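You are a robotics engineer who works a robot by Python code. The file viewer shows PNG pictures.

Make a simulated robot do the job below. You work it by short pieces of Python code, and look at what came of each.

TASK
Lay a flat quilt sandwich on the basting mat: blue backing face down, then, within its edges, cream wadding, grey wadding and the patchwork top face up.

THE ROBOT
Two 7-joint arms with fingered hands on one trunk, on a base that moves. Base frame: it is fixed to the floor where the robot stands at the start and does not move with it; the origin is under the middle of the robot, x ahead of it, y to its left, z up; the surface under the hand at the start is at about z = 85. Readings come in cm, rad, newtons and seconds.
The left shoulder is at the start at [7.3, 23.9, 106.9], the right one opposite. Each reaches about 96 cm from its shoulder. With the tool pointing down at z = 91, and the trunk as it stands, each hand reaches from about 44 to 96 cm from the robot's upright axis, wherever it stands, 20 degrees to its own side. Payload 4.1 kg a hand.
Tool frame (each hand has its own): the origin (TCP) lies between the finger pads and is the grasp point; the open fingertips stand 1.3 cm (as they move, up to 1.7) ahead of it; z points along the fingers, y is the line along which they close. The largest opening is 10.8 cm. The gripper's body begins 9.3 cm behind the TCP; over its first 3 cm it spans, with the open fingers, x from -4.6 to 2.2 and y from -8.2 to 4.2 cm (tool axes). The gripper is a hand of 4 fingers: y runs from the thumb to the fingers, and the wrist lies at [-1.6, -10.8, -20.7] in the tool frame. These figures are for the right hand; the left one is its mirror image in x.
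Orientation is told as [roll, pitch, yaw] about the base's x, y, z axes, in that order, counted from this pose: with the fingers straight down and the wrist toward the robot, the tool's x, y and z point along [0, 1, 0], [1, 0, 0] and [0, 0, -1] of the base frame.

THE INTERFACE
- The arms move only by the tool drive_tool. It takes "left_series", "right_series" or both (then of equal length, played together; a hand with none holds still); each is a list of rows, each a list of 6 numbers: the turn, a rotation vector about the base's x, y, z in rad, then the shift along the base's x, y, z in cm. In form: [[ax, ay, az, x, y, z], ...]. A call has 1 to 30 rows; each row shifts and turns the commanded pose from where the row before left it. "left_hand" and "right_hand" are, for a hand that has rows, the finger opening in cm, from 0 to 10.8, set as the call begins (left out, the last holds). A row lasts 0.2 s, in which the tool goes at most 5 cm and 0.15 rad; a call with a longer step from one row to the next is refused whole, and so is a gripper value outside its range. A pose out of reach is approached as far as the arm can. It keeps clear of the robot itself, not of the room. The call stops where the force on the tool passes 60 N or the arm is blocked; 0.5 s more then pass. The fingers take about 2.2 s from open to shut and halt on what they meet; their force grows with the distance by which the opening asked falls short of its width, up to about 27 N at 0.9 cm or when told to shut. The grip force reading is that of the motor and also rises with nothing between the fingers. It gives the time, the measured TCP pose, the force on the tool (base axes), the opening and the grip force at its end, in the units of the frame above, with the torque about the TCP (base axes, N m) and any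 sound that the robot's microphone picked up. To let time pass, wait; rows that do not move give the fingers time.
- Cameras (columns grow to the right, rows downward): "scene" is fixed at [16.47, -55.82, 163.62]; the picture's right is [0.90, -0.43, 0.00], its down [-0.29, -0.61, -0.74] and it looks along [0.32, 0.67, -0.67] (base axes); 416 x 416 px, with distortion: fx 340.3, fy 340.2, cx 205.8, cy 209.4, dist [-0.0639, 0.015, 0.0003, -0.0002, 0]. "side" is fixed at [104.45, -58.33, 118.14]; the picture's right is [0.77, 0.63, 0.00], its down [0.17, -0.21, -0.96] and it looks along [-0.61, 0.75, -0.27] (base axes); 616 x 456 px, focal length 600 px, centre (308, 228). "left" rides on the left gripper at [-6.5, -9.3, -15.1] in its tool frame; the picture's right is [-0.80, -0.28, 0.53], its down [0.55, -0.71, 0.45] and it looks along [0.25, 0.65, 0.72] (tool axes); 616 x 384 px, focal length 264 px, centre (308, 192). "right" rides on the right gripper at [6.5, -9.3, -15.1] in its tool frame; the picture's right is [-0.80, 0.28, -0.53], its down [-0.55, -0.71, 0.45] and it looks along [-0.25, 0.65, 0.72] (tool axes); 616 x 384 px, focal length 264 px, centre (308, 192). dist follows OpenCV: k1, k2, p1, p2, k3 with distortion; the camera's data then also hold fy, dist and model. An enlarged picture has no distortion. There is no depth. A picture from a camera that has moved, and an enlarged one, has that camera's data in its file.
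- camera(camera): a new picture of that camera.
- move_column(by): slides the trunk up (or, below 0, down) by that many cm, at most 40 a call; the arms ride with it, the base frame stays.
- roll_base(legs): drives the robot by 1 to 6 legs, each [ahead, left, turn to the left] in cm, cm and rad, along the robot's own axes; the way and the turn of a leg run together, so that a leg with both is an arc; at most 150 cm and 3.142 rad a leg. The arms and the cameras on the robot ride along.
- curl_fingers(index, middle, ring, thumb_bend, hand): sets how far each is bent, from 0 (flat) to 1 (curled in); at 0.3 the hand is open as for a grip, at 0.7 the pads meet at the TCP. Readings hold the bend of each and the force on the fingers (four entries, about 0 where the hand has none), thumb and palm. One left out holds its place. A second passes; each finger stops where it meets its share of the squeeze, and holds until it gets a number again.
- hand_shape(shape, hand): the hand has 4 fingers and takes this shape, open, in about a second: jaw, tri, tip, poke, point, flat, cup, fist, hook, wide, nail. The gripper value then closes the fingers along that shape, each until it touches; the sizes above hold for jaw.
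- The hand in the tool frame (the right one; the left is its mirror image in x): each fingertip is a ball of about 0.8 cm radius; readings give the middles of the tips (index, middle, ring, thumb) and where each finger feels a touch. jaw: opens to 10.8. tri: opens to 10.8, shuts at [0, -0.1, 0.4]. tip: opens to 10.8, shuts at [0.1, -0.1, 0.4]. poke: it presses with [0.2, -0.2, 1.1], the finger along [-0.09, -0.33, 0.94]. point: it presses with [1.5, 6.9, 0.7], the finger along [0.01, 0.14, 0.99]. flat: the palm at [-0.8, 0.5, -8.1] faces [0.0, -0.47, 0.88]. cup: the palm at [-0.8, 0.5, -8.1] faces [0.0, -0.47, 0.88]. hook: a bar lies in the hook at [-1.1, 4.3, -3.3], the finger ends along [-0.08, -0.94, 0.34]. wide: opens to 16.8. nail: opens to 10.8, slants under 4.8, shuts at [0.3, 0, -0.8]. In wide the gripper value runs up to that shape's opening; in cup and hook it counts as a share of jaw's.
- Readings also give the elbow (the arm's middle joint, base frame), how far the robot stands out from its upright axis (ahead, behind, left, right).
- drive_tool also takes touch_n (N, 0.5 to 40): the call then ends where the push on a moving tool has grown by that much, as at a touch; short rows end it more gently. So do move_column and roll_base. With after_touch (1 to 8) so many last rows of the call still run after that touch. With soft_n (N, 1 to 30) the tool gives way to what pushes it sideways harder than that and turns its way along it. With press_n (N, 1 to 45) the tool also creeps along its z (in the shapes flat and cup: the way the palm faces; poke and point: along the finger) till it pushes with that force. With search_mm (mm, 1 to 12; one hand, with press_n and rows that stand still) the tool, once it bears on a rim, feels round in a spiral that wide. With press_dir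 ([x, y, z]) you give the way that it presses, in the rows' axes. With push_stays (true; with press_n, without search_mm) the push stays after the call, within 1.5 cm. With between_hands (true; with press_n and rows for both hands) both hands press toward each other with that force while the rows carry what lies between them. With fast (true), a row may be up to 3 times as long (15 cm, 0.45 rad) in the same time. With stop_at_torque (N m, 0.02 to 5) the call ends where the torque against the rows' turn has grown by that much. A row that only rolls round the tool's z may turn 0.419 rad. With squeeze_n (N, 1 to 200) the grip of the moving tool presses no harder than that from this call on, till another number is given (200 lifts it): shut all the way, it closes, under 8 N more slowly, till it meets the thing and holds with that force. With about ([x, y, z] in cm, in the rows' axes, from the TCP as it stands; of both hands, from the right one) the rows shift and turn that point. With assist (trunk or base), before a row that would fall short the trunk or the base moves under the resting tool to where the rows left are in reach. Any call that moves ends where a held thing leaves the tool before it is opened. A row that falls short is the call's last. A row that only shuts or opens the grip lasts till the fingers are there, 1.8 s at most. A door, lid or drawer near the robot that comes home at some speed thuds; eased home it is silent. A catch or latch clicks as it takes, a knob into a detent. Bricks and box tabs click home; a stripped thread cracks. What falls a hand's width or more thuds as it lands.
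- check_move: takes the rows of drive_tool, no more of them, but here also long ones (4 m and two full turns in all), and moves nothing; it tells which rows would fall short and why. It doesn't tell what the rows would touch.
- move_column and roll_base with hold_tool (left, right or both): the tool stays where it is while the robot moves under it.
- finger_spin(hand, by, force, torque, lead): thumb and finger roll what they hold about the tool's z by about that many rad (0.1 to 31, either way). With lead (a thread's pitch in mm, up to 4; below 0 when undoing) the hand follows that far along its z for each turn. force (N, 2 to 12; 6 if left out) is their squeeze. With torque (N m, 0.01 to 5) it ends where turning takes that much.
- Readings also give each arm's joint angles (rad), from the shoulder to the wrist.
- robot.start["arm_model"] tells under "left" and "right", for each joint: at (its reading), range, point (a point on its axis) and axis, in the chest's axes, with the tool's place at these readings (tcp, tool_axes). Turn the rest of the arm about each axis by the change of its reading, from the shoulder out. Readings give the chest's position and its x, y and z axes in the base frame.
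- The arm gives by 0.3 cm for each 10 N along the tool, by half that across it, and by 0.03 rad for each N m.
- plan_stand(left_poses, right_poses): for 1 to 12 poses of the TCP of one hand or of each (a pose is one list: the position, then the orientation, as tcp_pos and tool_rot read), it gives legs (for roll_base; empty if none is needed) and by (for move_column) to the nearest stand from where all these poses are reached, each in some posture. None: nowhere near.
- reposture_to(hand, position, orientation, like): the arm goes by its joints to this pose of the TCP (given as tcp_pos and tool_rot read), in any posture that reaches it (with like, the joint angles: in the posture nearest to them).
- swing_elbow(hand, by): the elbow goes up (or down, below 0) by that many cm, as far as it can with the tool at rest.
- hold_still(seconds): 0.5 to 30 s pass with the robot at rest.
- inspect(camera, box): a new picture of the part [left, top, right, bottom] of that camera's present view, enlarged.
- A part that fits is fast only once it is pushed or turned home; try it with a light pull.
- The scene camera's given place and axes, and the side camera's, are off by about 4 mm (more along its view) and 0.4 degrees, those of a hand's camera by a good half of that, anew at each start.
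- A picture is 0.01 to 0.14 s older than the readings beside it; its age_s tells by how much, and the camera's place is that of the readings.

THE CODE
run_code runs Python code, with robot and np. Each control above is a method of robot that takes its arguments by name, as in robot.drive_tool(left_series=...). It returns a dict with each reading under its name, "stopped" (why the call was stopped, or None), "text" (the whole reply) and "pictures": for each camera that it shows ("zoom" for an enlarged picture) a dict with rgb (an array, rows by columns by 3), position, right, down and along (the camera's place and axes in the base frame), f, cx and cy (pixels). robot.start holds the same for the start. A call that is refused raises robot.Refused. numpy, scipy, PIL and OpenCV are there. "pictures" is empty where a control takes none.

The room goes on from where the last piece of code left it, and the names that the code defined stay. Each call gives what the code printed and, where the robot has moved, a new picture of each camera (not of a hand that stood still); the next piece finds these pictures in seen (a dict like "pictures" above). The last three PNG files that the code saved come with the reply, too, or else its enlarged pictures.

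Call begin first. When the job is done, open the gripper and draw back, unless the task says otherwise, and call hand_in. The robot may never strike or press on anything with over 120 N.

Request:
begin()

```text
The code runs in /workdir/runs/start0.
time_s: 0.0
left_tcp_pos: [46.47, 44.8, 107.99]
left_tool_rot: [-0.002, 0.001, 0.0]
left_contact_force: [-0.4, 0.0, 0.1]
left_torque: [0.04, 0.0, -0.01]
left_width: 10.78
left_gripper_force: 0.0
left_shape: jaw
left_bend: [0.3, 0.3, 0.3, 0.3]
left_finger forces: [0.0, 0.0, 0.0, 0.1, 0.0, 0.1]
left_fingertips: [[-0.92, 6.12, 0.36], [1.07, 6.13, 0.42], [2.75, 6.16, 0.01], [0.7, -6.07, 0.25]]
left_joint angles: [0.14, 1.6, 0.536, 2.285, 1.587, -1.587, 0.763]
left_elbow: [11.1, 62.0, 109.87]
right_tcp_pos: [70.08, 1.09, 115.95]
right_tool_rot: [0.0, 0.0, 0.001]
right_contact_force: [0.4, -0.2, 0.4]
right_torque: [0.0, 0.04, -0.01]
right_width: 10.77
right_gripper_force: 0.1
right_shape: jaw
right_bend: [0.3, 0.3, 0.3, 0.3]
right_finger forces: [0.1, 0.1, 0.1, 0.0, 0.0, 0.0]
right_fingertips: [[0.84, 6.02, 0.32], [-0.96, 6.2, 0.42], [-2.8, 6.25, -0.07], [-0.72, -6.08, 0.23]]
right_joint angles: [1.915, 0.625, -1.098, 1.098, -1.829, 1.587, -2.279]
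right_elbow: [43.26, -27.77, 125.72]
trunk travel left (down, up): [-57.5, 36.5]
robot x, y, heading: [-0.2, -0.33, -0.002]
stands out: [78.2, 28.9, 69.3, 35.7]
chest position: [0.36, 0.14, 106.85]
chest axes: [[1.0, 0.0, -0.0036], [0.0, 1.0, -0.0018], [0.0036, 0.0018, 1.0]]
at 0 s; pictures: scene, right, left, side
```

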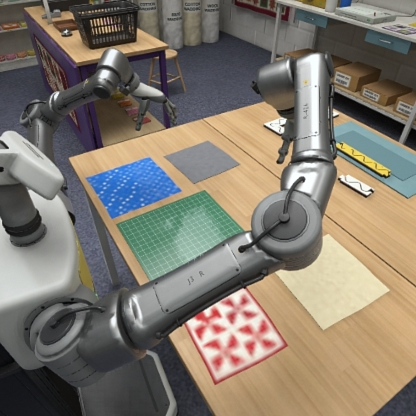

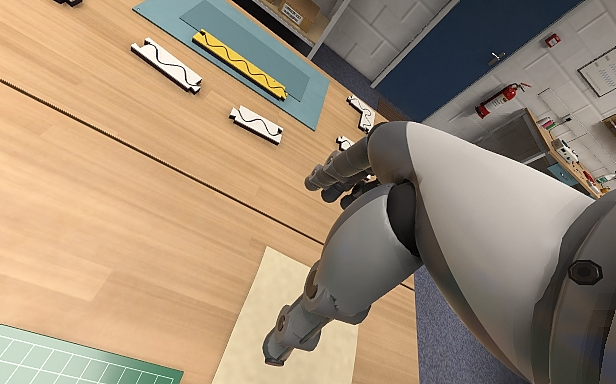

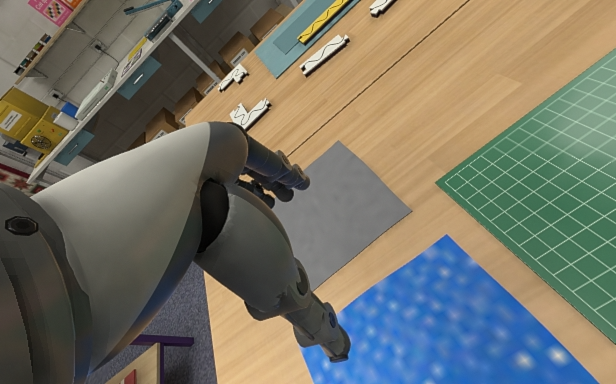

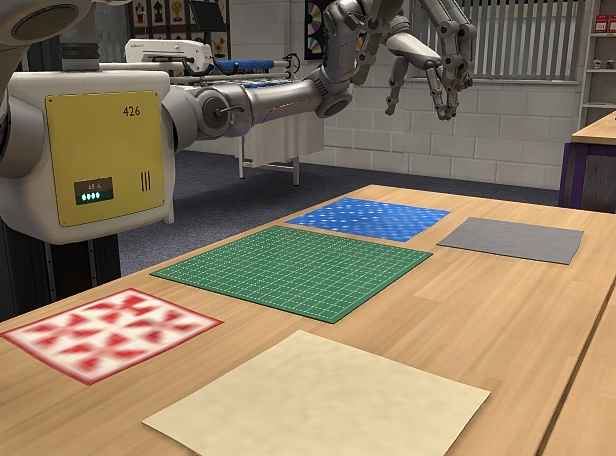

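```python
from PIL import Image
import cv2
print(robot.start.keys())
for k,v in robot.start['pictures'].items():
    print(k,{a:(b if a!='rgb' else b.shape) for a,b in v.items()})
print(robot.start['arm_model'])
r=robot.inspect(camera='scene',box=[75,130,245,300])
r=robot.inspect(camera='scene',box=[175,270,305,400])
r=robot.inspect(camera='side',box=[0,260,240,400])
```

```text
dict_keys(['stopped', 'text', 'time_s', 'left_tcp_pos', 'left_tool_rot', 'left_contact_force', 'left_torque', 'left_width', 'left_gripper_force', 'left_shape', 'left_bend', 'left_finger forces', 'left_fingertips', 'left_joint angles', 'left_elbow', 'right_tcp_pos', 'right_tool_rot', 'right_contact_force', 'right_torque', 'right_width', 'right_gripper_force', 'right_shape', 'right_bend', 'right_finger forces', 'right_fingertips', 'right_joint angles', 'right_elbow', 'trunk travel left (down, up)', 'robot x, y, heading', 'stands out', 'chest position', 'chest axes', 'pictures', 'arm_model'])
scene {'position': array([ 16.47, -55.82, 163.62]), 'right': array([ 0.9021, -0.4315,  0.    ]), 'down': array([-0.2895, -0.6052, -0.7416]), 'along': array([ 0.32  ,  0.669 , -0.6708]), 'f': 340.3, 'cx': 205.8, 'cy': 209.4, 'fy': 340.2, 'dist': array([-0.0639,  0.015 ,  0.0003, -0.0002,  0.    ]), 'model': 'radial', 'age_s': 0.081, 'rgb': (416, 416, 3)}
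right {'position': array([ 60.76,   7.57, 131.13]), 'right': array([ 0.2837, -0.7974,  0.5327]), 'down': array([-0.7066, -0.5493, -0.4459]), 'along': array([ 0.6482, -0.25  , -0.7193]), 'f': 263.6, 'cx': 308.0, 'cy': 192.0, 'age_s': 0.077, 'rgb': (384, 616, 3)}
left {'position': array([ 36.92,  38.44, 123.07]), 'right': array([-0.2835, -0.7989, -0.5305]), 'down': array([-0.7072,  0.5479, -0.447 ]), 'along': array([ 0.6477,  0.2484, -0.7203]), 'f': 263.6, 'cx': 308.0, 'cy': 192.0, 'age_s': 0.097, 'rgb': (384, 616, 3)}
side {'position': array([104.45, -58.33, 118.14]), 'right': array([0.7741, 0.633 , 0.    ]), 'down': array([ 0.1715, -0.2097, -0.9626]), 'along': array([-0.6094,  0.7452, -0.271 ]), 'f': 599.7, 'cx': 308.0, 'cy': 228.0, 'age_s': 0.067, 'rgb': (456, 616, 3)}
{'left': {'at': [0.14015, 1.59959, 0.53599, 2.28551, 1.58668, -1.5865, 0.76341], 'range': [[-1.15192, 2.96706], [-0.40143, 2.56563], [-2.56563, 2.56563], [0.03491, 2.51327], [-2.86234, 2.86234], [-2.00713, 2.00713], [-3.00197, 3.00197]], 'point': [[6.61, 16.37, 0.08], [6.92, 23.72, 0.12], [7.35, 35.19, 0.5], [10.81, 61.8, 3.36], [18.48, 56.77, 9.47], [34.74, 45.93, 22.3], [38.08, 45.94, 17.93]], 'axis': [[0.0011, -0.9548, -0.2973], [0.9897, -0.0415, 0.137], [-0.0373, -0.9987, -0.0334], [0.6242, 0.0028, -0.7812], [-0.5649, 0.6923, -0.4489], [-0.5495, -0.7215, -0.4213], [-0.6066, -0.0022, 0.795]], 'slides': [False, False, False, False, False, False, False], 'tcp': [45.69, 44.36, 1.66], 'tool_axes': [[-0.0002, 1.0, 0.0026], [1.0, 0.0002, 0.006], [0.006, 0.0026, -1.0]]}, 'right': {'at': [1.91428, 0.62518, -1.09799, 1.09729, -1.82963, 1.58703, -2.27905], 'range': [[-1.15192, 2.96706], [-0.40143, 2.56563], [-2.56563, 2.56563], [0.03491, 2.51327], [-2.86234, 2.86234], [-2.00713, 2.00713], [-3.00197, 3.00197]], 'point':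 [[6.61, -16.76, 0.02], [8.65, -23.27, 2.8], [18.88, -25.7, 7.42], [43.11, -28.34, 19.0], [50.81, -22.31, 24.08], [58.26, -1.04, 30.28], [61.6, -1.03, 25.91]], 'axis': [[-0.0011, -0.9559, 0.2938], [0.3401, -0.2766, -0.8988], [0.8908, -0.2117, 0.4022], [-0.44, -0.1806, 0.8796], [0.5073, 0.7583, 0.4095], [-0.6037, 0.6518, -0.4591], [0.6067, 0.0021, -0.7949]], 'slides': [False, False, False, False, False, False, False], 'tcp': [69.21, 0.63, 9.66], 'tool_axes': [[0.0001, 1.0, 0.0026], [1.0, -0.0001, 0.0062], [0.0062, 0.0026, -1.0]]}}
at 0 s; pictures: 002_zoom.png, 003_zoom.png, 004_zoom.png
```

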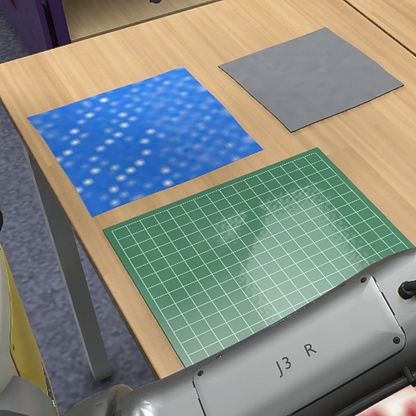

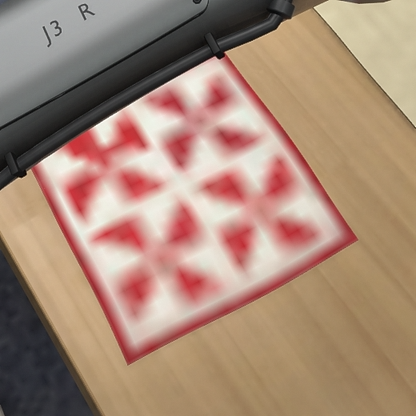

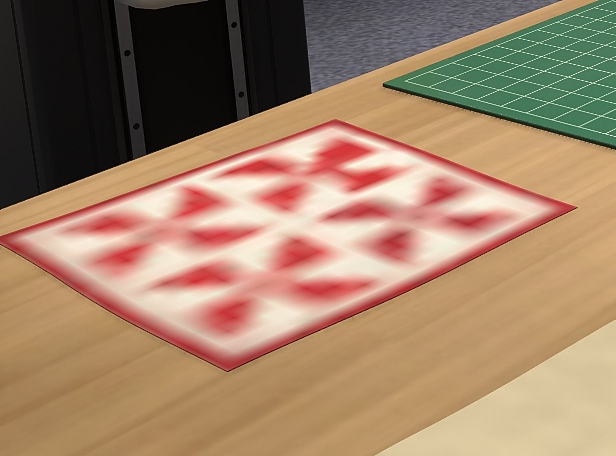

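```python
def proj(p,P):
    P=np.asarray(P,float)
    d=P-p['position']
    x=d@p['right'];y=d@p['down'];z=d@p['along']
    u=x/z;v=y/z
    if 'dist' in p and p.get('dist') is not None:
        k1,k2,p1,p2,k3=p['dist'];r2=u*u+v*v
        s=1+k1*r2+k2*r2**2+k3*r2**3
        u,v=u*s+2*p1*u*v+p2*(r2+2*u*u), v*s+p1*(r2+2*v*v)+2*p2*u*v
    return np.stack([p['cx']+p['f']*u,p['cy']+p.get('fy',p['f'])*v],-1),z
def ray(p,uv):
    uv=np.asarray(uv,float)
    u=(uv[...,0]-p['cx'])/p['f'];v=(uv[...,1]-p['cy'])/p.get('fy',p['f'])
    if 'dist' in p and p.get('dist') is not None:
        k1,k2,p1,p2,k3=p['dist'];u0,v0=u.copy(),v.copy()
        for i in range(10):
            r2=u*u+v*v;s=1+k1*r2+k2*r2**2+k3*r2**3
            u,v=(u0-2*p1*u*v-p2*(r2+2*u*u))/s,(v0-p1*(r2+2*v*v)-2*p2*u*v)/s
    return p['along']+u[...,None]*p['right']+v[...,None]*p['down']
def onz(p,uv,z=85):
    d=ray(p,uv);t=(z-p['position'][2])/d[...,2]
    return p['position']+t[...,None]*d
def ortho(p,xr=(15,100),yr=(-60,65),z=85,s=7,grid=10):
    # up = +x ; left = +y
    xs=np.arange(xr[1],xr[0],-1/s);ys=np.arange(yr[1],yr[0],-1/s)
    X,Y=np.meshgrid(xs,ys,indexing='ij')
    uv,d=proj(p,np.stack([X,Y,np.full_like(X,z)],-1))
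    uv[d<1]=-100
    im=cv2.remap(np.ascontiguousarray(p['rgb']),uv[...,0].astype(np.float32),uv[...,1].astype(np.float32),cv2.INTER_CUBIC)
    if grid:
        ov=im.copy()
        for x in range(int(np.ceil(xr[0]/grid)*grid),int(xr[1]),grid):
            r=int(round((xr[1]-x)*s));cv2.line(ov,(0,r),(im.shape[1],r),(255,255,0),1);cv2.putText(im,str(x),(2,r-2),0,0.4,(255,0,255),1);cv2.putText(ov,str(x),(2,r-2),0,0.4,(255,0,255),1)
        for y in range(int(np.ceil(yr[0]/grid)*grid),int(yr[1]),grid):
            c=int(round((yr[1]-y)*s));cv2.line(ov,(c,0),(c,im.shape[0]),(255,255,0),1);cv2.putText(im,str(y),(c+2,12),0,0.4,(255,0,255),1);cv2.putText(ov,str(y),(c+2,12),0,0.4,(255,0,255),1)
        im=cv2.addWeighted(im,0.65,ov,0.35,0)
    return im
def save(im,n): Image.fromarray(im).save(n)
P0=robot.start['pictures']
save(ortho(P0['scene']),'o_scene.png');save(ortho(P0['side']),'o_side.png');save(ortho(P0['left']),'o_left.png')
```

```text
at 0 s; pictures: o_scene.png, o_side.png, o_left.png
```

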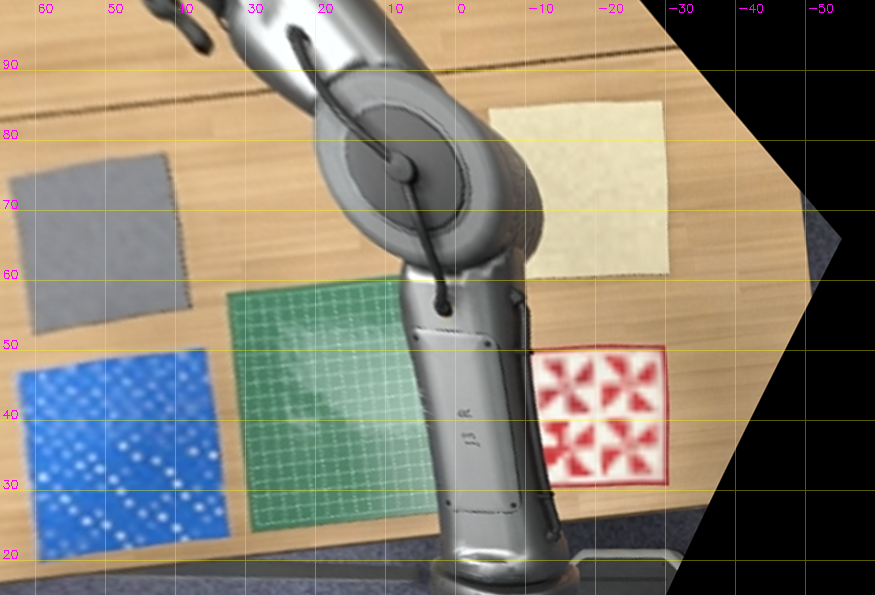

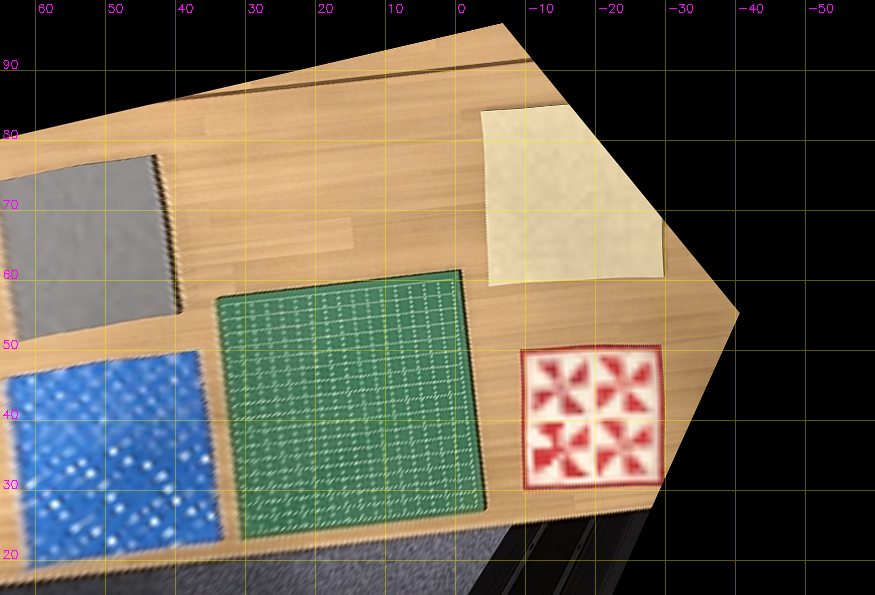

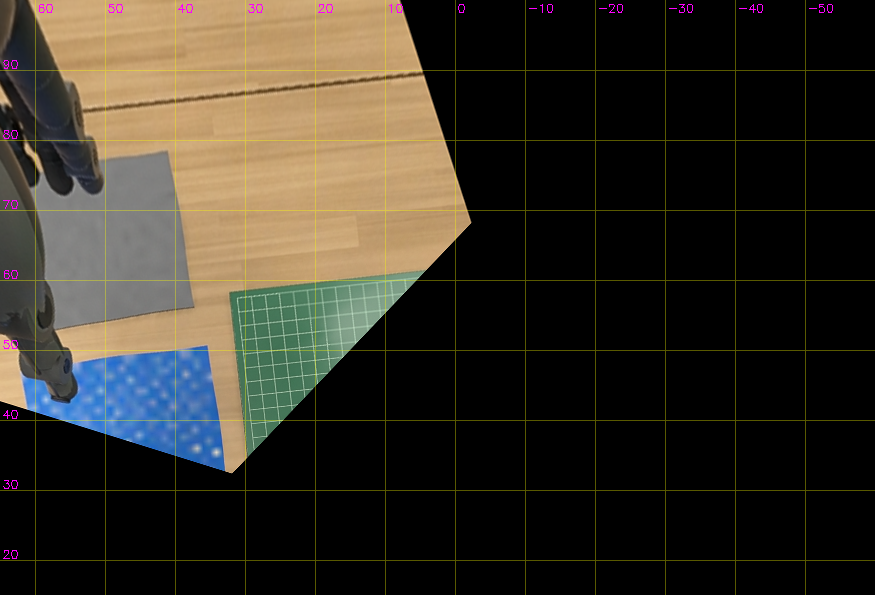

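```python
for L,R in [([[46,58,86,0,0,0.12],[22,56,86,0,0,0.12],[46,58,115,0,0,0.12]],[[48,39,86,0,0,0.12],[25,36,86,0,0,0.12],[48,39,115,0,0,0.12]]),
            ([[56,26,86,0,0,0.1],[28,24,86,0,0,0.1],[40,25,115,0,0,0.1]],[[58,5,86,0,0,0.1],[30,2,86,0,0,0.1],[42,3,115,0,0,0.1]])]:
    r=robot.plan_stand(left_poses=L,right_poses=R);print(r['text'])
r=robot.inspect(camera='side',box=[270,180,470,260])
r=robot.inspect(camera='left',box=[330,180,530,384])
r=robot.inspect(camera='side',box=[120,310,520,456])
```

```text
legs: [[0.0, 7.5, 0.0], [0.0, 0.0, 0.262]]
by: 10.0
legs: []
by: -20.0
at 0 s; pictures: scene, side, 007_zoom.png, 008_zoom.png, 009_zoom.png
```

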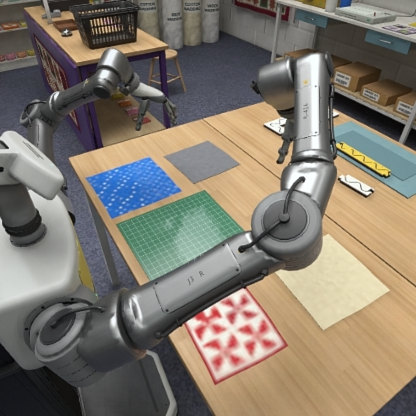

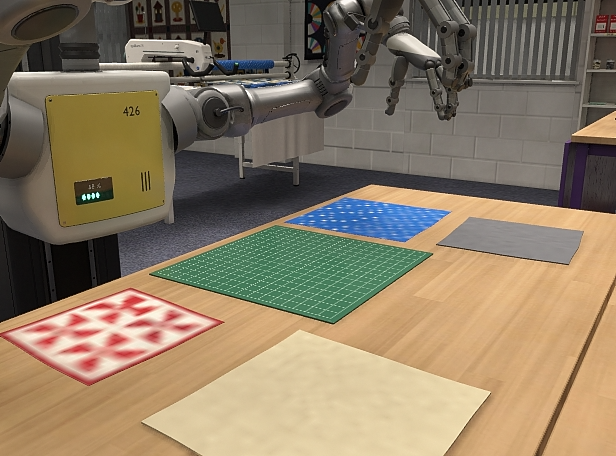

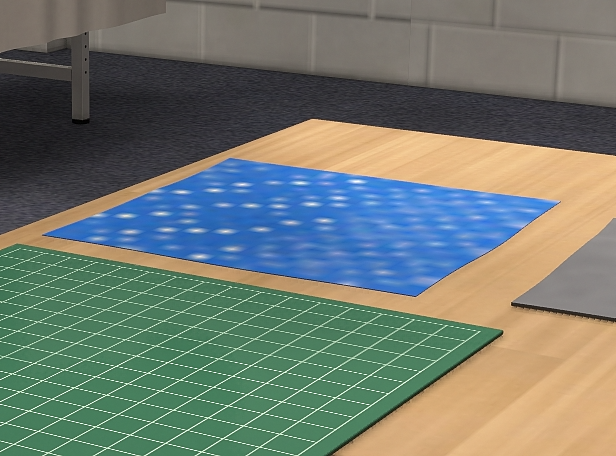

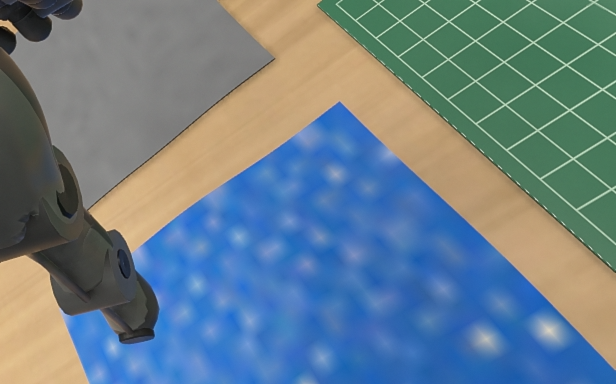

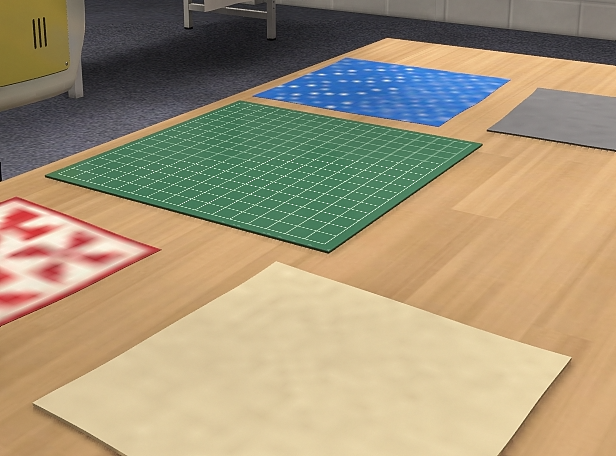

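```python
from scipy.spatial.transform import Rotation as Rot
R0=np.array([[0,1,0],[1,0,0],[0,0,-1]],float).T
S=dict(robot.start)
def upd(r):
    for k,v in r.items():
        if k not in('pictures',): S[k]=v
    return r
def brief(r=None,hands=('left','right')):
    r=r or S
    print('t',r.get('time_s'),'stopped:',r.get('stopped'))
    for h in hands:
        if h+'_tcp_pos' in r:
            print(' ',h,'pos',r[h+'_tcp_pos'],'rot',r[h+'_tool_rot'],'F',r[h+'_contact_force'],'w',r[h+'_width'],'g',r[h+'_gripper_force'],'ff',r.get(h+'_finger forces'))
def RR(rpy): return Rot.from_euler('xyz',rpy)
def rows_between(p0,r0,p1,r1,n):
    dv=(RR(r1)*RR(r0).inv()).as_rotvec()/n
    dp=(np.array(p1,float)-np.array(p0,float))/n
    return [list(map(float,np.r_[dv,dp])) for i in range(n)]
def nsteps(p0,r0,p1,r1,st,ra):
    a=(RR(r1)*RR(r0).inv()).magnitude();d=np.linalg.norm(np.array(p1,float)-np.array(p0,float))
    return max(1,int(np.ceil(a/ra)),int(np.ceil(d/st)))
def plan(L=None,R=None,st=3.0,ra=0.1,n=None):
    T={}
    for h,t in(('left',L),('right',R)):
        if t is not None:
            p=t[0] if t[0] is not None else S[h+'_tcp_pos']
            o=t[1] if len(t)>1 and t[1] is not None else S[h+'_tool_rot']
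            T[h]=(S[h+'_tcp_pos'],S[h+'_tool_rot'],p,o)
    n=n or max(nsteps(*v,st,ra) for v in T.values())
    return {h+'_series':rows_between(*v,n) for h,v in T.items()}
def drive(ser,**kw):
    n=len(next(iter(ser.values())))
    for i in range(0,n,30):
        r=upd(robot.drive_tool(**{k:v[i:i+30] for k,v in ser.items()},**kw))
        if r['stopped']: print('STOPPED',r['stopped']);break
    return r
def go(L=None,R=None,st=3.0,ra=0.1,n=None,**kw):
    return drive(plan(L,R,st,ra,n),**kw)
def chk(L=None,R=None,st=4.5,ra=0.14):
    r=robot.check_move(**plan(L,R,st,ra));print(r['text']);return r
def cam(c): 
    return robot.camera(camera=c)['pictures'][c]
r=upd(robot.roll_base(legs=[[-10,0,0]]));print(r['text'])
r=upd(robot.roll_base(legs=[[-12,0,0]]));print(r['text'])
```

```text
time_s: 1.8
left_tcp_pos: [36.55, 44.66, 107.87]
left_tool_rot: [-0.002, 0.003, -0.002]
left_contact_force: [-1.4, 0.1, -0.8]
left_torque: [-0.01, 0.03, 0.01]
left_width: 10.78
left_gripper_force: 0.0
left_shape: jaw
left_bend: [0.3, 0.3, 0.3, 0.3]
left_finger forces: [0.1, 0.0, 0.0, 0.0, 0.0, 0.1]
left_fingertips: [[-0.92, 6.12, 0.36], [1.07, 6.13, 0.42], [2.75, 6.16, 0.01], [0.7, -6.07, 0.25]]
left_joint angles: [0.141, 1.6, 0.534, 2.285, 1.588, -1.585, 0.763]
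left_elbow: [0.98, 61.83, 110.16]
right_tcp_pos: [60.07, 0.95, 115.91]
right_tool_rot: [0.0, 0.002, -0.001]
right_contact_force: [0.1, -0.2, -0.3]
right_torque: [0.0, 0.01, 0.01]
right_width: 10.77
right_gripper_force: 0.0
right_shape: jaw
right_bend: [0.3, 0.3, 0.3, 0.3]
right_finger forces: [0.0, 0.0, 0.0, 0.0, 0.0, 0.1]
right_fingertips: [[0.84, 6.02, 0.32], [-0.96, 6.2, 0.42], [-2.8, 6.25, -0.07], [-0.72, -6.08, 0.23]]
right_joint angles: [1.915, 0.625, -1.098, 1.096, -1.829, 1.588, -2.279]
right_elbow: [33.51, -28.22, 125.55]
trunk travel left (down, up): [-57.5, 36.5]
robot x, y, heading: [-10.12, 0.09, -0.002]
stands out: [78.3, 28.9, 69.3, 35.7]
chest position: [-9.66, 0.21, 106.79]
chest axes: [[1.0, -0.0011, -0.0042], [0.0011, 1.0, -0.0019], [0.0042, 0.0019, 1.0]]
time_s: 3.6
left_tcp_pos: [24.69, 44.67, 107.88]
left_tool_rot: [-0.002, 0.001, -0.002]
left_contact_force: [-0.1, -0.5, -0.4]
left_torque: [0.0, 0.0, -0.01]
left_width: 10.78
left_gripper_force: 0.1
left_shape: jaw
left_bend: [0.3, 0.3, 0.3, 0.3]
left_finger forces: [0.1, 0.0, 0.0, 0.0, 0.1, 0.0]
left_fingertips: [[-0.92, 6.12, 0.36], [1.07, 6.13, 0.42], [2.75, 6.16, 0.01], [0.7, -6.07, 0.25]]
left_joint angles: [0.141, 1.6, 0.534, 2.285, 1.588, -1.585, 0.763]
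left_elbow: [-10.56, 62.11, 109.88]
right_tcp_pos: [48.14, 0.97, 115.83]
right_tool_rot: [0.0, 0.0, -0.001]
right_contact_force: [-0.1, -0.6, -0.1]
right_torque: [-0.02, 0.0, -0.03]
right_width: 10.77
right_gripper_force: 0.0
right_shape: jaw
right_bend: [0.3, 0.3, 0.3, 0.3]
right_finger forces: [0.0, 0.1, 0.0, 0.0, 0.0, 0.0]
right_fingertips: [[0.84, 6.02, 0.32], [-0.96, 6.2, 0.42], [-2.8, 6.25, -0.07], [-0.72, -6.08, 0.23]]
right_joint angles: [1.915, 0.625, -1.098, 1.096, -1.829, 1.588, -2.279]
right_elbow: [21.5, -28.25, 125.79]
trunk travel left (down, up): [-57.5, 36.5]
robot x, y, heading: [-21.95, 0.12, -0.003]
stands out: [78.3, 28.9, 69.3, 35.7]
chest position: [-21.57, 0.19, 106.99]
chest axes: [[1.0, -0.0024, -0.004], [0.0024, 1.0, -0.0019], [0.004, 0.0019, 1.0]]
at 4 s; pictures: scene, right, left, side
```

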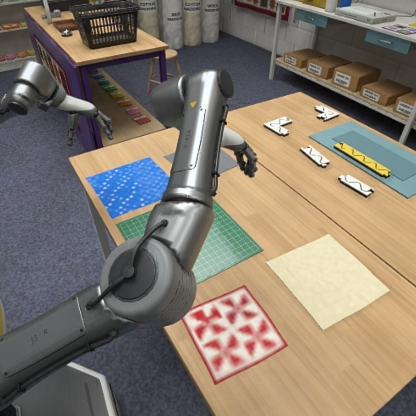

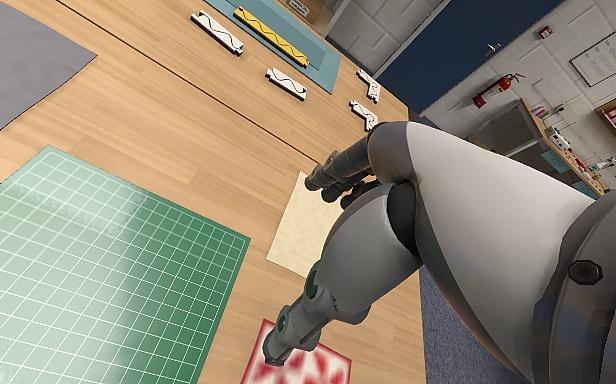

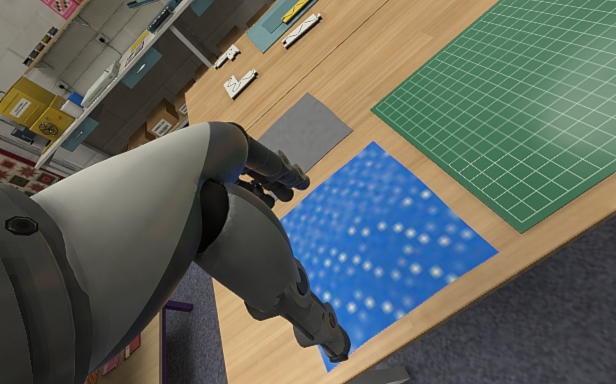

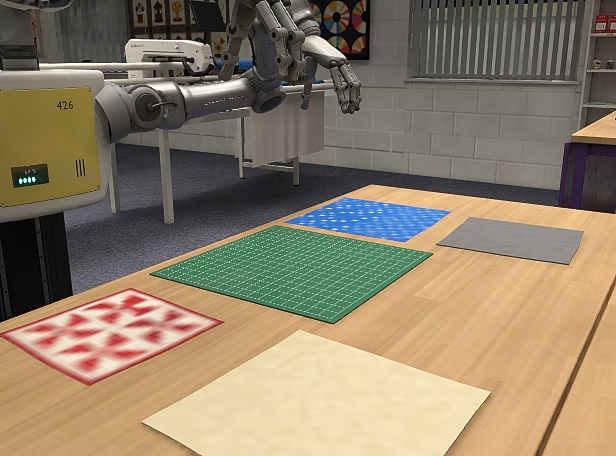

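```python
r=upd(robot.move_column(by=22));brief(r)
r=upd(robot.roll_base(legs=[[3,38,0]]));brief(r)
r=upd(robot.roll_base(legs=[[0,0,0.11]]));print(r['text'])
```

```text
t 6.8 stopped: None
  left pos [24.71, 44.63, 129.89] rot [-0.002, 0.003, -0.002] F [-0.2, -0.1, -0.5] w 10.78 g 0.1 ff [0.0, 0.0, 0.0, 0.0, 0.1, 0.0]
  right pos [48.11, 0.89, 137.87] rot [0.0, 0.0, -0.001] F [-0.1, 0.1, -0.1] w 10.77 g 0.0 ff [0.0, 0.1, 0.1, 0.0, 0.0, 0.0]
t 10.0 stopped: None
  left pos [27.41, 83.33, 129.97] rot [-0.002, 0.001, 0.002] F [-0.6, 0.3, -0.2] w 10.78 g 0.0 ff [0.0, 0.0, 0.0, 0.0, 0.0, 0.1]
  right pos [51.03, 39.69, 137.95] rot [-0.002, 0.0, 0.003] F [-0.1, 0.1, 0.0] w 10.77 g 0.1 ff [0.0, 0.0, 0.0, 0.0, 0.0, 0.1]
time_s: 11.5
left_tcp_pos: [21.99, 88.31, 129.77]
left_tool_rot: [-0.004, 0.001, 0.113]
left_contact_force: [0.0, 0.0, -1.1]
left_torque: [-0.01, 0.01, -0.01]
left_width: 10.78
left_gripper_force: 0.2
left_shape: jaw
left_bend: [0.3, 0.3, 0.3, 0.3]
left_finger forces: [0.0, 0.0, 0.1, 0.0, 0.0, 0.1]
left_fingertips: [[-0.92, 6.12, 0.36], [1.07, 6.13, 0.42], [2.75, 6.16, 0.01], [0.7, -6.07, 0.25]]
left_joint angles: [0.143, 1.604, 0.539, 2.281, 1.595, -1.588, 0.763]
left_elbow: [-14.86, 101.53, 132.04]
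right_tcp_pos: [50.31, 47.53, 137.93]
right_tool_rot: [-0.002, 0.002, 0.114]
right_contact_force: [0.2, 0.2, 0.1]
right_torque: [-0.01, 0.02, 0.02]
right_width: 10.77
right_gripper_force: 0.1
right_shape: jaw
right_bend: [0.3, 0.3, 0.3, 0.3]
right_finger forces: [0.0, 0.0, 0.0, 0.0, 0.0, 0.0]
right_fingertips: [[0.84, 6.02, 0.32], [-0.96, 6.2, 0.42], [-2.8, 6.25, -0.07], [-0.72, -6.08, 0.23]]
right_joint angles: [1.922, 0.627, -1.103, 1.094, -1.824, 1.588, -2.281]
right_elbow: [27.13, 15.42, 147.77]
trunk travel left (down, up): [-79.2, 14.8]
robot x, y, heading: [-18.87, 38.35, 0.109]
stands out: [78.2, 28.9, 69.5, 35.5]
chest position: [-18.58, 38.86, 128.5]
chest axes: [[0.9937, 0.1123, -0.0033], [-0.1123, 0.9937, -0.0029], [0.0029, 0.0033, 1.0]]
at 11 s; pictures: scene, right, left, side
```

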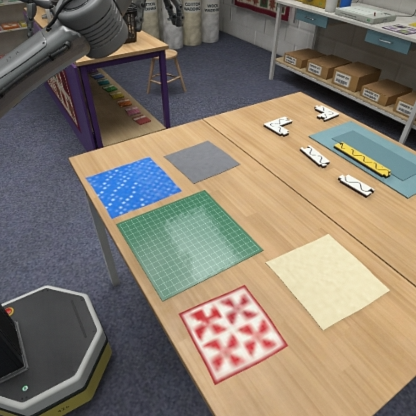

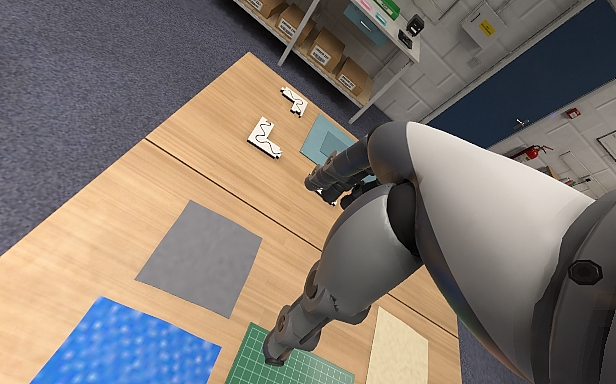

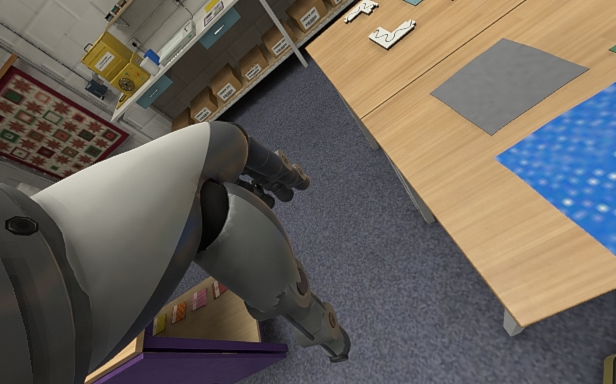

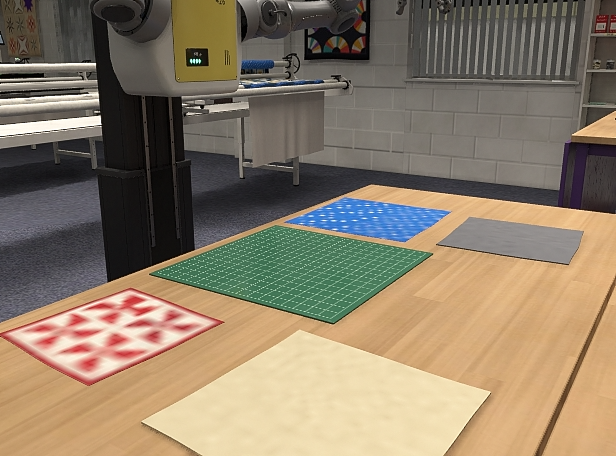

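```python
def zoom(c,box): return robot.inspect(camera=c,box=[int(b) for b in box])['pictures']['zoom']
REF={'scene':cam('scene'),'side':cam('side')}
REF['mat']=zoom('scene',[105,160,275,330])
REF['blue']=zoom('scene',[78,130,190,242])
REF['grey']=zoom('scene',[155,115,245,205])
REF['cream']=zoom('scene',[260,215,395,350])
REF['top']=zoom('scene',[172,275,292,395])
print({k:v for k,v in REF['mat'].items() if k!='rgb'})
print(onz(REF['scene'],[[113,284],[105,335],[83,294]],0),onz(REF['scene'],[[105,335],[83,294]],25))
chk(L=([36,58,105],[0,0,0.12]),R=([38.5,37,105],[0,0,0.12]))
```

```text
{'position': array([ 16.47, -55.82, 163.62]), 'right': array([ 0.9021, -0.4315,  0.    ]), 'down': array([-0.2895, -0.6052, -0.7416]), 'along': array([ 0.32  ,  0.669 , -0.6708]), 'f': 823.1, 'cx': 246.8, 'cy': 120.2, 'age_s': 0.078}
[[18.08140754 72.36407532  0.        ]
 [ 6.25992949 42.88674855  0.        ]
 [ 0.78872187 72.86361626  0.        ]] [[ 7.81995738 27.80504268 25.        ]
 [ 3.18471229 53.20165314 25.        ]]
every row is in reach
left fingertips at the last pose, as now bent (base frame): [[42.2, 57.6, 104.8], [42.0, 59.5, 104.8], [41.8, 61.2, 105.2], [29.8, 57.7, 105.1]]
right fingertips at the last pose, as now bent (base frame): [[44.4, 38.3, 104.7], [44.7, 36.5, 104.7], [45.0, 34.7, 105.1], [32.5, 35.3, 104.9]]
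at 11 s; pictures: scene, side, 022_zoom.png, 023_zoom.png, 024_zoom.png
```

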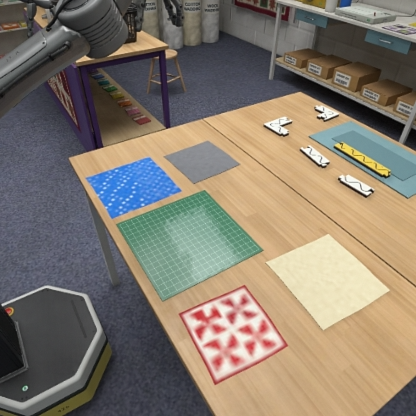

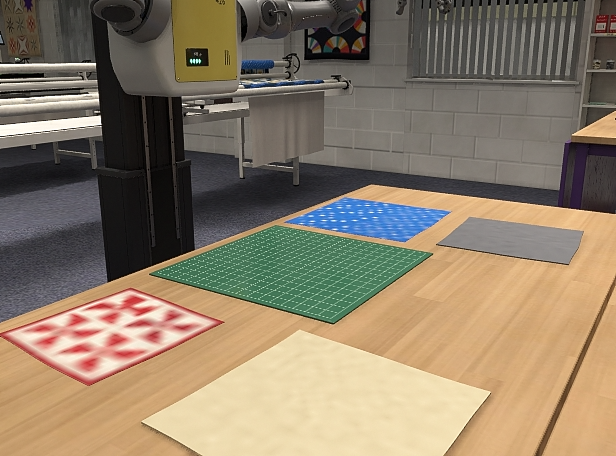

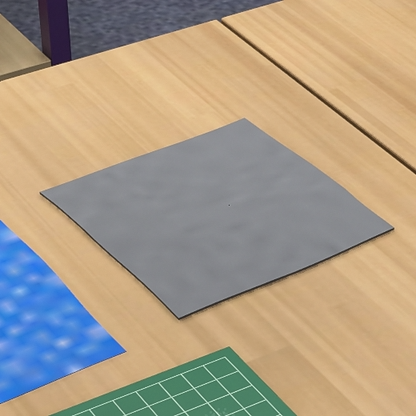

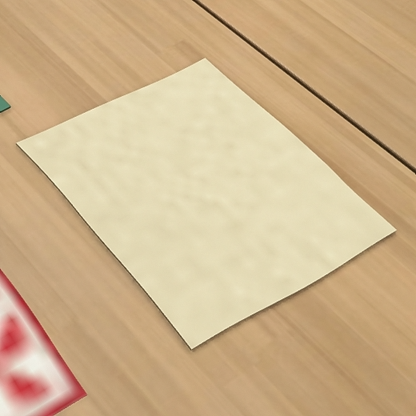

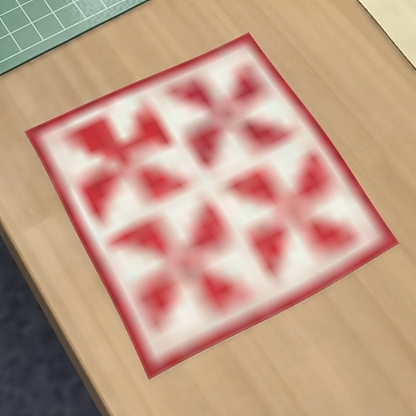

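```python
r=go(L=([22,62,110],[0,0,0.12]),R=([25,30,110],[0,0,0.12]));print(r['text'])
```

```text
time_s: 14.2
left_tcp_pos: [22.14, 78.57, 122.78]
left_tool_rot: [0.0, 0.001, 0.115]
left_contact_force: [-1.6, 0.5, -0.8]
left_torque: [-0.01, 0.0, 0.0]
left_width: 10.78
left_gripper_force: 0.1
left_shape: jaw
left_bend: [0.3, 0.3, 0.3, 0.3]
left_finger forces: [0.0, 0.0, 0.1, 0.1, 0.0, 0.0]
left_fingertips: [[-0.92, 6.12, 0.36], [1.07, 6.13, 0.42], [2.75, 6.16, 0.01], [0.7, -6.07, 0.25]]
left_joint angles: [-0.794, 1.881, 1.094, 2.522, 1.403, -1.162, 1.136]
left_elbow: [-17.02, 98.84, 142.11]
left hand out of reach, approached as far as the arm can: row 6 (row 6: joint 4 at its end (1 is at the shoulder); short by 2.1 cm and 0.0 rad)
right_tcp_pos: [39.42, 39.48, 126.02]
right_tool_rot: [-0.001, 0.002, 0.112]
right_contact_force: [-0.7, -0.6, 0.8]
right_torque: [0.01, -0.02, -0.01]
right_width: 10.77
right_gripper_force: 0.0
right_shape: jaw
right_bend: [0.3, 0.3, 0.3, 0.3]
right_finger forces: [0.0, 0.0, 0.0, 0.0, 0.0, 0.0]
right_fingertips: [[0.84, 6.02, 0.32], [-0.96, 6.2, 0.42], [-2.8, 6.25, -0.07], [-0.72, -6.08, 0.23]]
right_joint angles: [1.73, 0.901, -1.114, 1.81, -1.834, 1.593, -1.874]
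right_elbow: [26.68, 3.45, 142.89]
left joints allow a turn about the tool's z of: [4.014, 0.0]
right joints allow a turn about the tool's z of: [5.411, -0.873]
trunk travel left (down, up): [-79.2, 14.8]
robot x, y, heading: [-18.87, 38.35, 0.109]
stands out: [66.4, 28.9, 68.0, 46.2]
chest position: [-18.6, 38.51, 128.6]
chest axes: [[0.9937, 0.1119, -0.0031], [-0.1119, 0.9937, -0.0011], [0.0029, 0.0015, 1.0]]
at 14 s; pictures: scene, right, left, side
```

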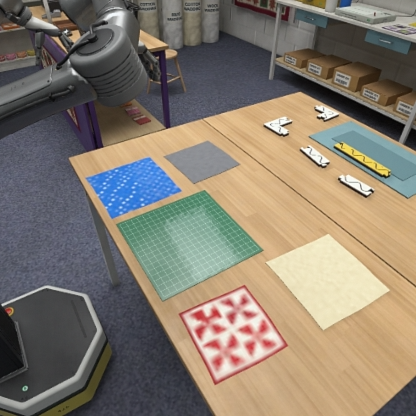

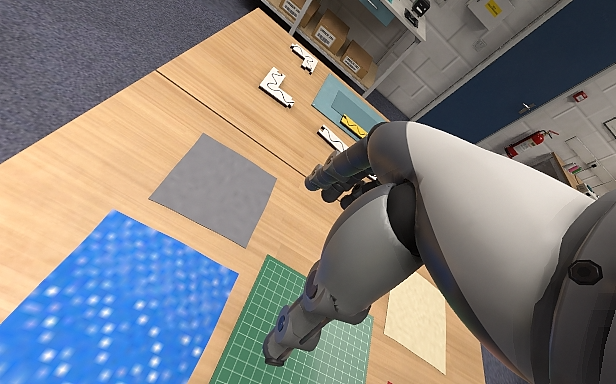

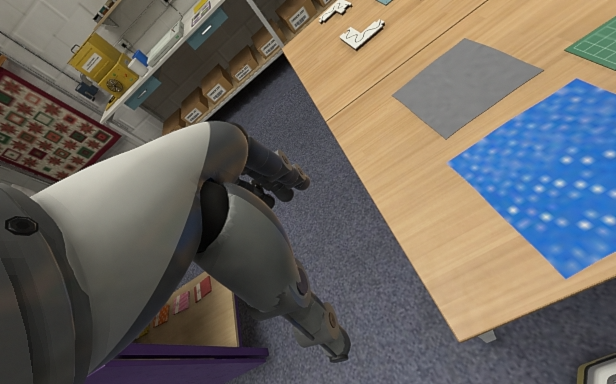

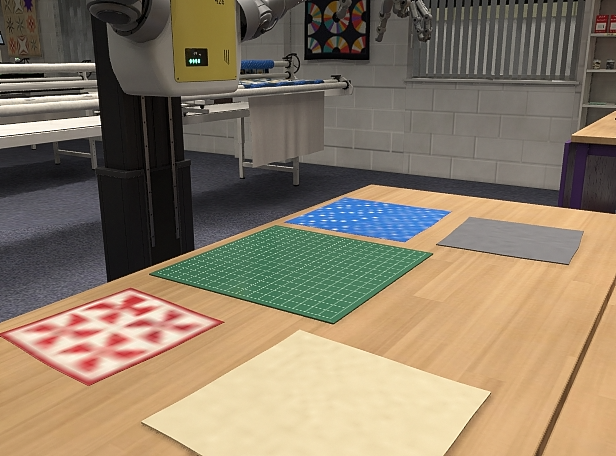

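```python
AM=robot.start['arm_model']
def fk(h,q):
    m=AM[h];R=np.eye(3);t=np.zeros(3);pts=[]
    for i in range(7):
        a=np.array(m['axis'][i]);p=np.array(m['point'][i])
        pts.append(R@p+t)
        Ri=Rot.from_rotvec(a/np.linalg.norm(a)*(q[i]-m['at'][i])).as_matrix()
        t=R@(p-Ri@p)+t;R=R@Ri
    return R@np.array(m['tcp'])+t,R@np.array(m['tool_axes']).T,np.array(pts)
def chest():
    return np.array(S['chest position']),np.array(S['chest axes']).T
for h in('left','right'):
    p,Rm,pts=fk(h,S[h+'_joint angles']);c,C=chest()
    print(c+C@p,c+C.T@p,S[h+'_tcp_pos'],S[h+'_elbow'],c+C@pts[3])
from scipy.optimize import least_squares
def ik(h,pos,rpy,q0,c=None,C=None,w=0.05):
    if c is None: c,C=chest()
    Rt=C.T@RR(rpy).as_matrix()@R0;pt=C.T@(np.array(pos)-c)
    rg=np.array(AM[h]['range']);mid=rg.mean(1);hw=(rg[:,1]-rg[:,0])/2
    def f(q):
        p,Rm,_=fk(h,q)
        return np.r_[(p-pt),30*Rot.from_matrix(Rm@Rt.T).as_rotvec(),w*((q-mid)/hw)**3*3]
    s=least_squares(f,np.clip(q0,rg[:,0]+.01,rg[:,1]-.01),bounds=(rg[:,0],rg[:,1]))
    return s.x,np.linalg.norm(s.fun[:6]),c+C@fk(h,s.x)[2][3]
np.set_printoptions(precision=2,suppress=True,linewidth=160)
for zc in (110,128,140):
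  for d in (50,60,70,85):
    for z in (86,115):
        q,e,el=ik('left',[d,11,z],[0,0,0],[0.5,0.8,0,1.5,1,-1,0.7],np.array([0,0,zc]),np.eye(3))
        print(zc,d,z,q,round(e,2),el)
```

```text
[ 21.77407728  78.20732056 123.18809483] [ 29.62435033  68.24403092 123.54640782] [22.14, 78.57, 122.78] [-17.02, 98.84, 142.11] [-16.98411642  98.7860955  141.74925857]
[ 39.13396787  39.25091674 126.28615465] [ 37.8662574   26.39651085 126.61604914] [39.42, 39.48, 126.02] [26.68, 3.45, 142.89] [ 26.8908257    3.50367113 143.08110534]
110 50 86 [ 1.13  0.94 -1.33  2.51  0.64 -1.68  1.77] 0.01 [ 38.39  46.73 104.93]
110 50 115 [ 2.12  1.22 -1.43  2.37  1.59 -1.42  1.63] 0.0 [ 30.1   45.8  135.07]
110 60 86 [ 1.34  0.96 -1.5   2.22  0.74 -1.36  1.7 ] 0.0 [ 40.17  45.29 111.38]
110 60 115 [ 2.03  1.11 -1.48  2.09  1.49 -1.36  1.44] 0.0 [ 34.04  43.41 133.12]
110 70 86 [ 1.34  0.85 -1.42  1.87  0.82 -1.24  1.47] 0.0 [ 42.11  42.13 109.9 ]
110 70 115 [ 1.94  0.97 -1.47  1.74  1.45 -1.32  1.23] 0.0 [ 38.3   39.51 130.75]
110 85 86 [ 1.34  0.55 -1.25  1.16  0.93 -1.09  1.01] 0.0 [ 45.79  31.84 106.5 ]
110 85 115 [ 1.84  0.58 -1.33  0.91  1.4  -1.3   0.75] 0.0 [ 44.75  27.08 125.32]
128 50 86 [ 0.2   0.32 -0.75  2.13 -0.11 -1.61  0.85] 0.0 [16.89 33.44 92.31]
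128 50 115 [ 1.09  0.8  -0.82  2.51  0.95 -2.01  1.59] 0.68 [ 40.32  43.28 120.91]
128 60 86 [ 0.79  0.72 -1.29  1.94  0.3  -1.34  1.48] 0.0 [ 34.57  43.22 108.97]
128 60 115 [ 1.64  1.05 -1.52  2.26  1.03 -1.33  1.68] 0.0 [ 38.78  45.07 139.78]
128 70 86 [ 0.89  0.62 -1.22  1.61  0.43 -1.17  1.32] 0.0 [ 37.93  39.03 110.01]
128 70 115 [ 1.59  0.93 -1.47  1.91  1.07 -1.24  1.44] 0.0 [ 41.44  41.97 137.39]
128 85 86 [ 1.1   0.32 -1.18  0.8   0.7  -0.84  0.93] 0.0 [ 43.39  25.95 113.27]
128 85 115 [ 1.54  0.62 -1.32  1.19  1.13 -1.16  0.98] 0.0 [ 46.03  32.08 132.7 ]
140 50 86 [ 0.18  0.42 -0.93  1.85 -0.17 -1.27  1.09] 0.0 [ 15.85  36.89 105.15]
140 50 115 [ 1.36  0.99 -1.63  2.51  0.63 -1.5   1.94] 0.0 [ 39.5   46.21 141.9 ]
140 60 86 [ 0.47  0.47 -1.04  1.61  0.04 -1.16  1.21] 0.0 [ 26.27  37.33 109.67]
140 60 115 [ 1.32  0.95 -1.49  2.21  0.71 -1.36  1.7 ] 0.0 [ 40.14  45.28 140.32]
140 70 86 [ 0.68  0.41 -1.08  1.27  0.21 -0.98  1.17] 0.0 [ 33.35  33.55 113.5 ]
140 70 115 [ 1.31  0.84 -1.42  1.87  0.79 -1.24  1.47] 0.0 [ 42.07  42.09 138.96]
140 85 86 [ 1.18  0.08 -2.27  0.36  1.55 -0.33  1.08] 1.95 [ 42.07  17.89 123.32]
140 85 115 [ 1.32  0.54 -1.24  1.15  0.91 -1.08  1.01] 0.0 [ 45.71  31.7  135.73]
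at 14 s; pictures: none, as the robot has not moved
```

```python
r=upd(robot.roll_base(legs=[[-15,2,0]]));brief(r);print(S['robot x, y, heading'])
QL=np.array([0.9,0.75,-1.2,2.1,0.4,-1.4,1.5]);QR=QL*np.array([1,1,1,1,-1,-1,-1])
def repos(h,pos,rpy):
    q,e,el=ik(h,pos,rpy,QL if h=='left' else QR);print(h,q,e,el)
    r=upd(robot.reposture_to(hand=h,position=list(map(float,pos)),orientation=list(map(float,rpy)),like=list(map(float,q))));brief(r,(h,));print(S[h+'_joint angles'],S[h+'_elbow'])
    return r
repos('right',[27,30,108],[0,0,0.12])
repos('left',[24,62,108],[0,0,0.12])
```

```text
t 16.0 stopped: None
  left pos [6.49, 78.97, 123.0] rot [0.001, -0.004, 0.118] F [-0.1, -0.1, -0.2] w 10.78 g 0.1 ff [0.1, 0.1, 0.0, 0.0, 0.0, 0.0]
  right pos [23.85, 40.03, 126.29] rot [-0.001, -0.001, 0.113] F [-0.4, 0.7, 0.4] w 10.77 g 0.0 ff [0.1, 0.0, 0.1, 0.1, 0.0, 0.1]
[-34.4, 38.65, 0.108]
right [ 1.63  1.09 -1.56  1.95 -2.04  1.12 -1.77] 0.00027082987928516995 [  8.82  -3.24 139.94]
t 17.4 stopped: None
  right pos [27.08, 29.85, 108.05] rot [-0.001, 0.004, 0.123] F [0.4, -0.7, -0.7] w 10.77 g 0.1 ff [0.1, 0.1, 0.0, 0.0, 0.0, 0.0]
[1.602, 1.103, -1.524, 1.969, -2.053, 1.141, -1.778] [8.68, -3.91, 139.46]
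left [ 1.35  1.11 -1.44  2.27  0.81 -1.32  1.61] 0.0007682494350353619 [ -3.07  92.29 132.4 ]
t 22.3 stopped: None
  left pos [23.89, 61.92, 107.98] rot [0.001, -0.001, 0.119] F [0.9, -0.4, 0.0] w 10.79 g 0.1 ff [0.1, 0.0, 0.0, 0.1, 0.0, 0.0]
[1.281, 1.101, -1.374, 2.279, 0.782, -1.36, 1.588] [-3.32, 92.54, 130.96]
at 22 s; pictures: scene, right, left, side
```

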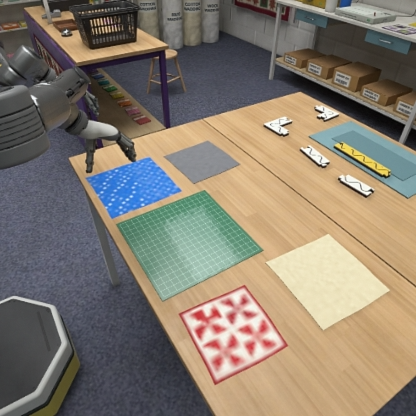

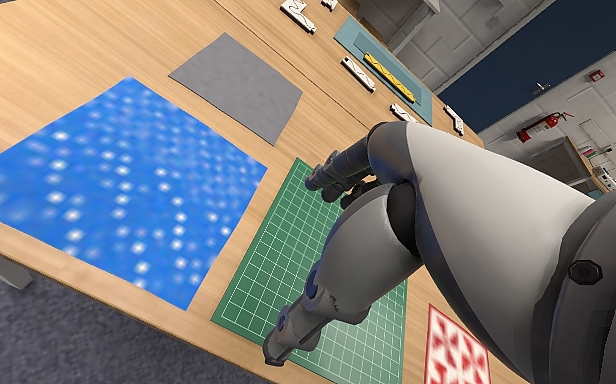

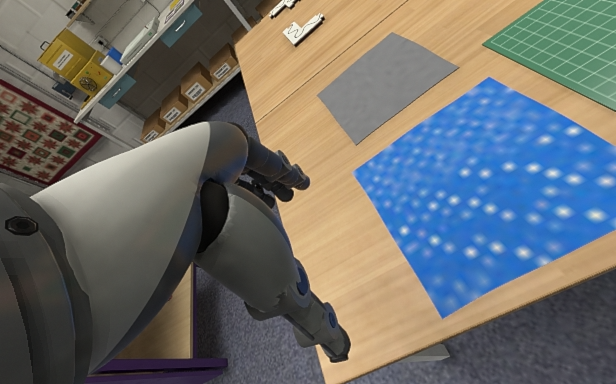

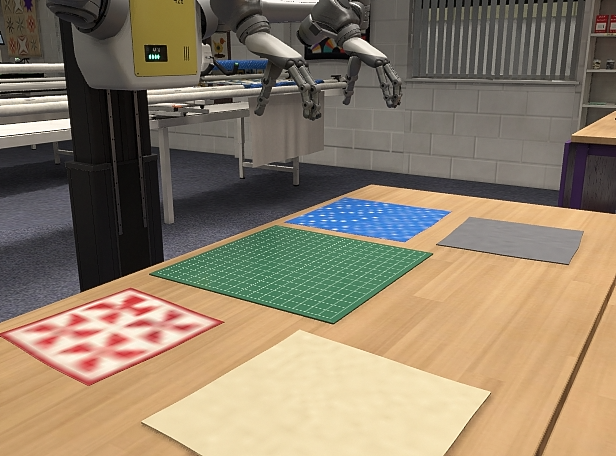

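```python
def tri(obs):
    A=np.zeros((3,3));b=np.zeros(3)
    for p,uv in obs:
        d=ray(p,uv);d/=np.linalg.norm(d);M=np.eye(3)-np.outer(d,d);A+=M;b+=M@p['position']
    x=np.linalg.solve(A,b)
    return x,[float(np.linalg.norm(proj(p,x)[0]-uv)) for p,uv in obs]
Lp,Rp=seen['left'],seen['right']
REF['L1'],REF['R1']=Lp,Rp
for a,b in [((354,172),(130,76)),((490,77),(268,168)),((459,68),(276,146)),((356,144),(168,76)),((483,44),(297,157))]:
    print(tri([(Lp,a),(Rp,b)]))
a=ortho(Lp,(10,65),(20,70),s=10,grid=5);b=ortho(Rp,(10,65),(20,70),s=10,grid=5);c=ortho(REF['blue'],(10,65),(20,70),s=10,grid=5)
save(np.hstack([a,b,c]),'o.png')
```

```text
(array([46.7 , 61.65, 85.5 ]), [0.5478498976494193, 0.6319394133624079])
(array([50.97, 35.34, 84.83]), [0.49174087644632186, 0.42142277688806273])
(array([57.56, 36.99, 84.15]), [1.1651951887329302, 1.0115264580833805])
(array([52.44, 59.21, 85.43]), [0.5680954968727944, 0.6180578389183184])
(array([58.39, 32.18, 85.1 ]), [0.3186647420479632, 0.25704481298045234])
at 22 s; pictures: o.png
```

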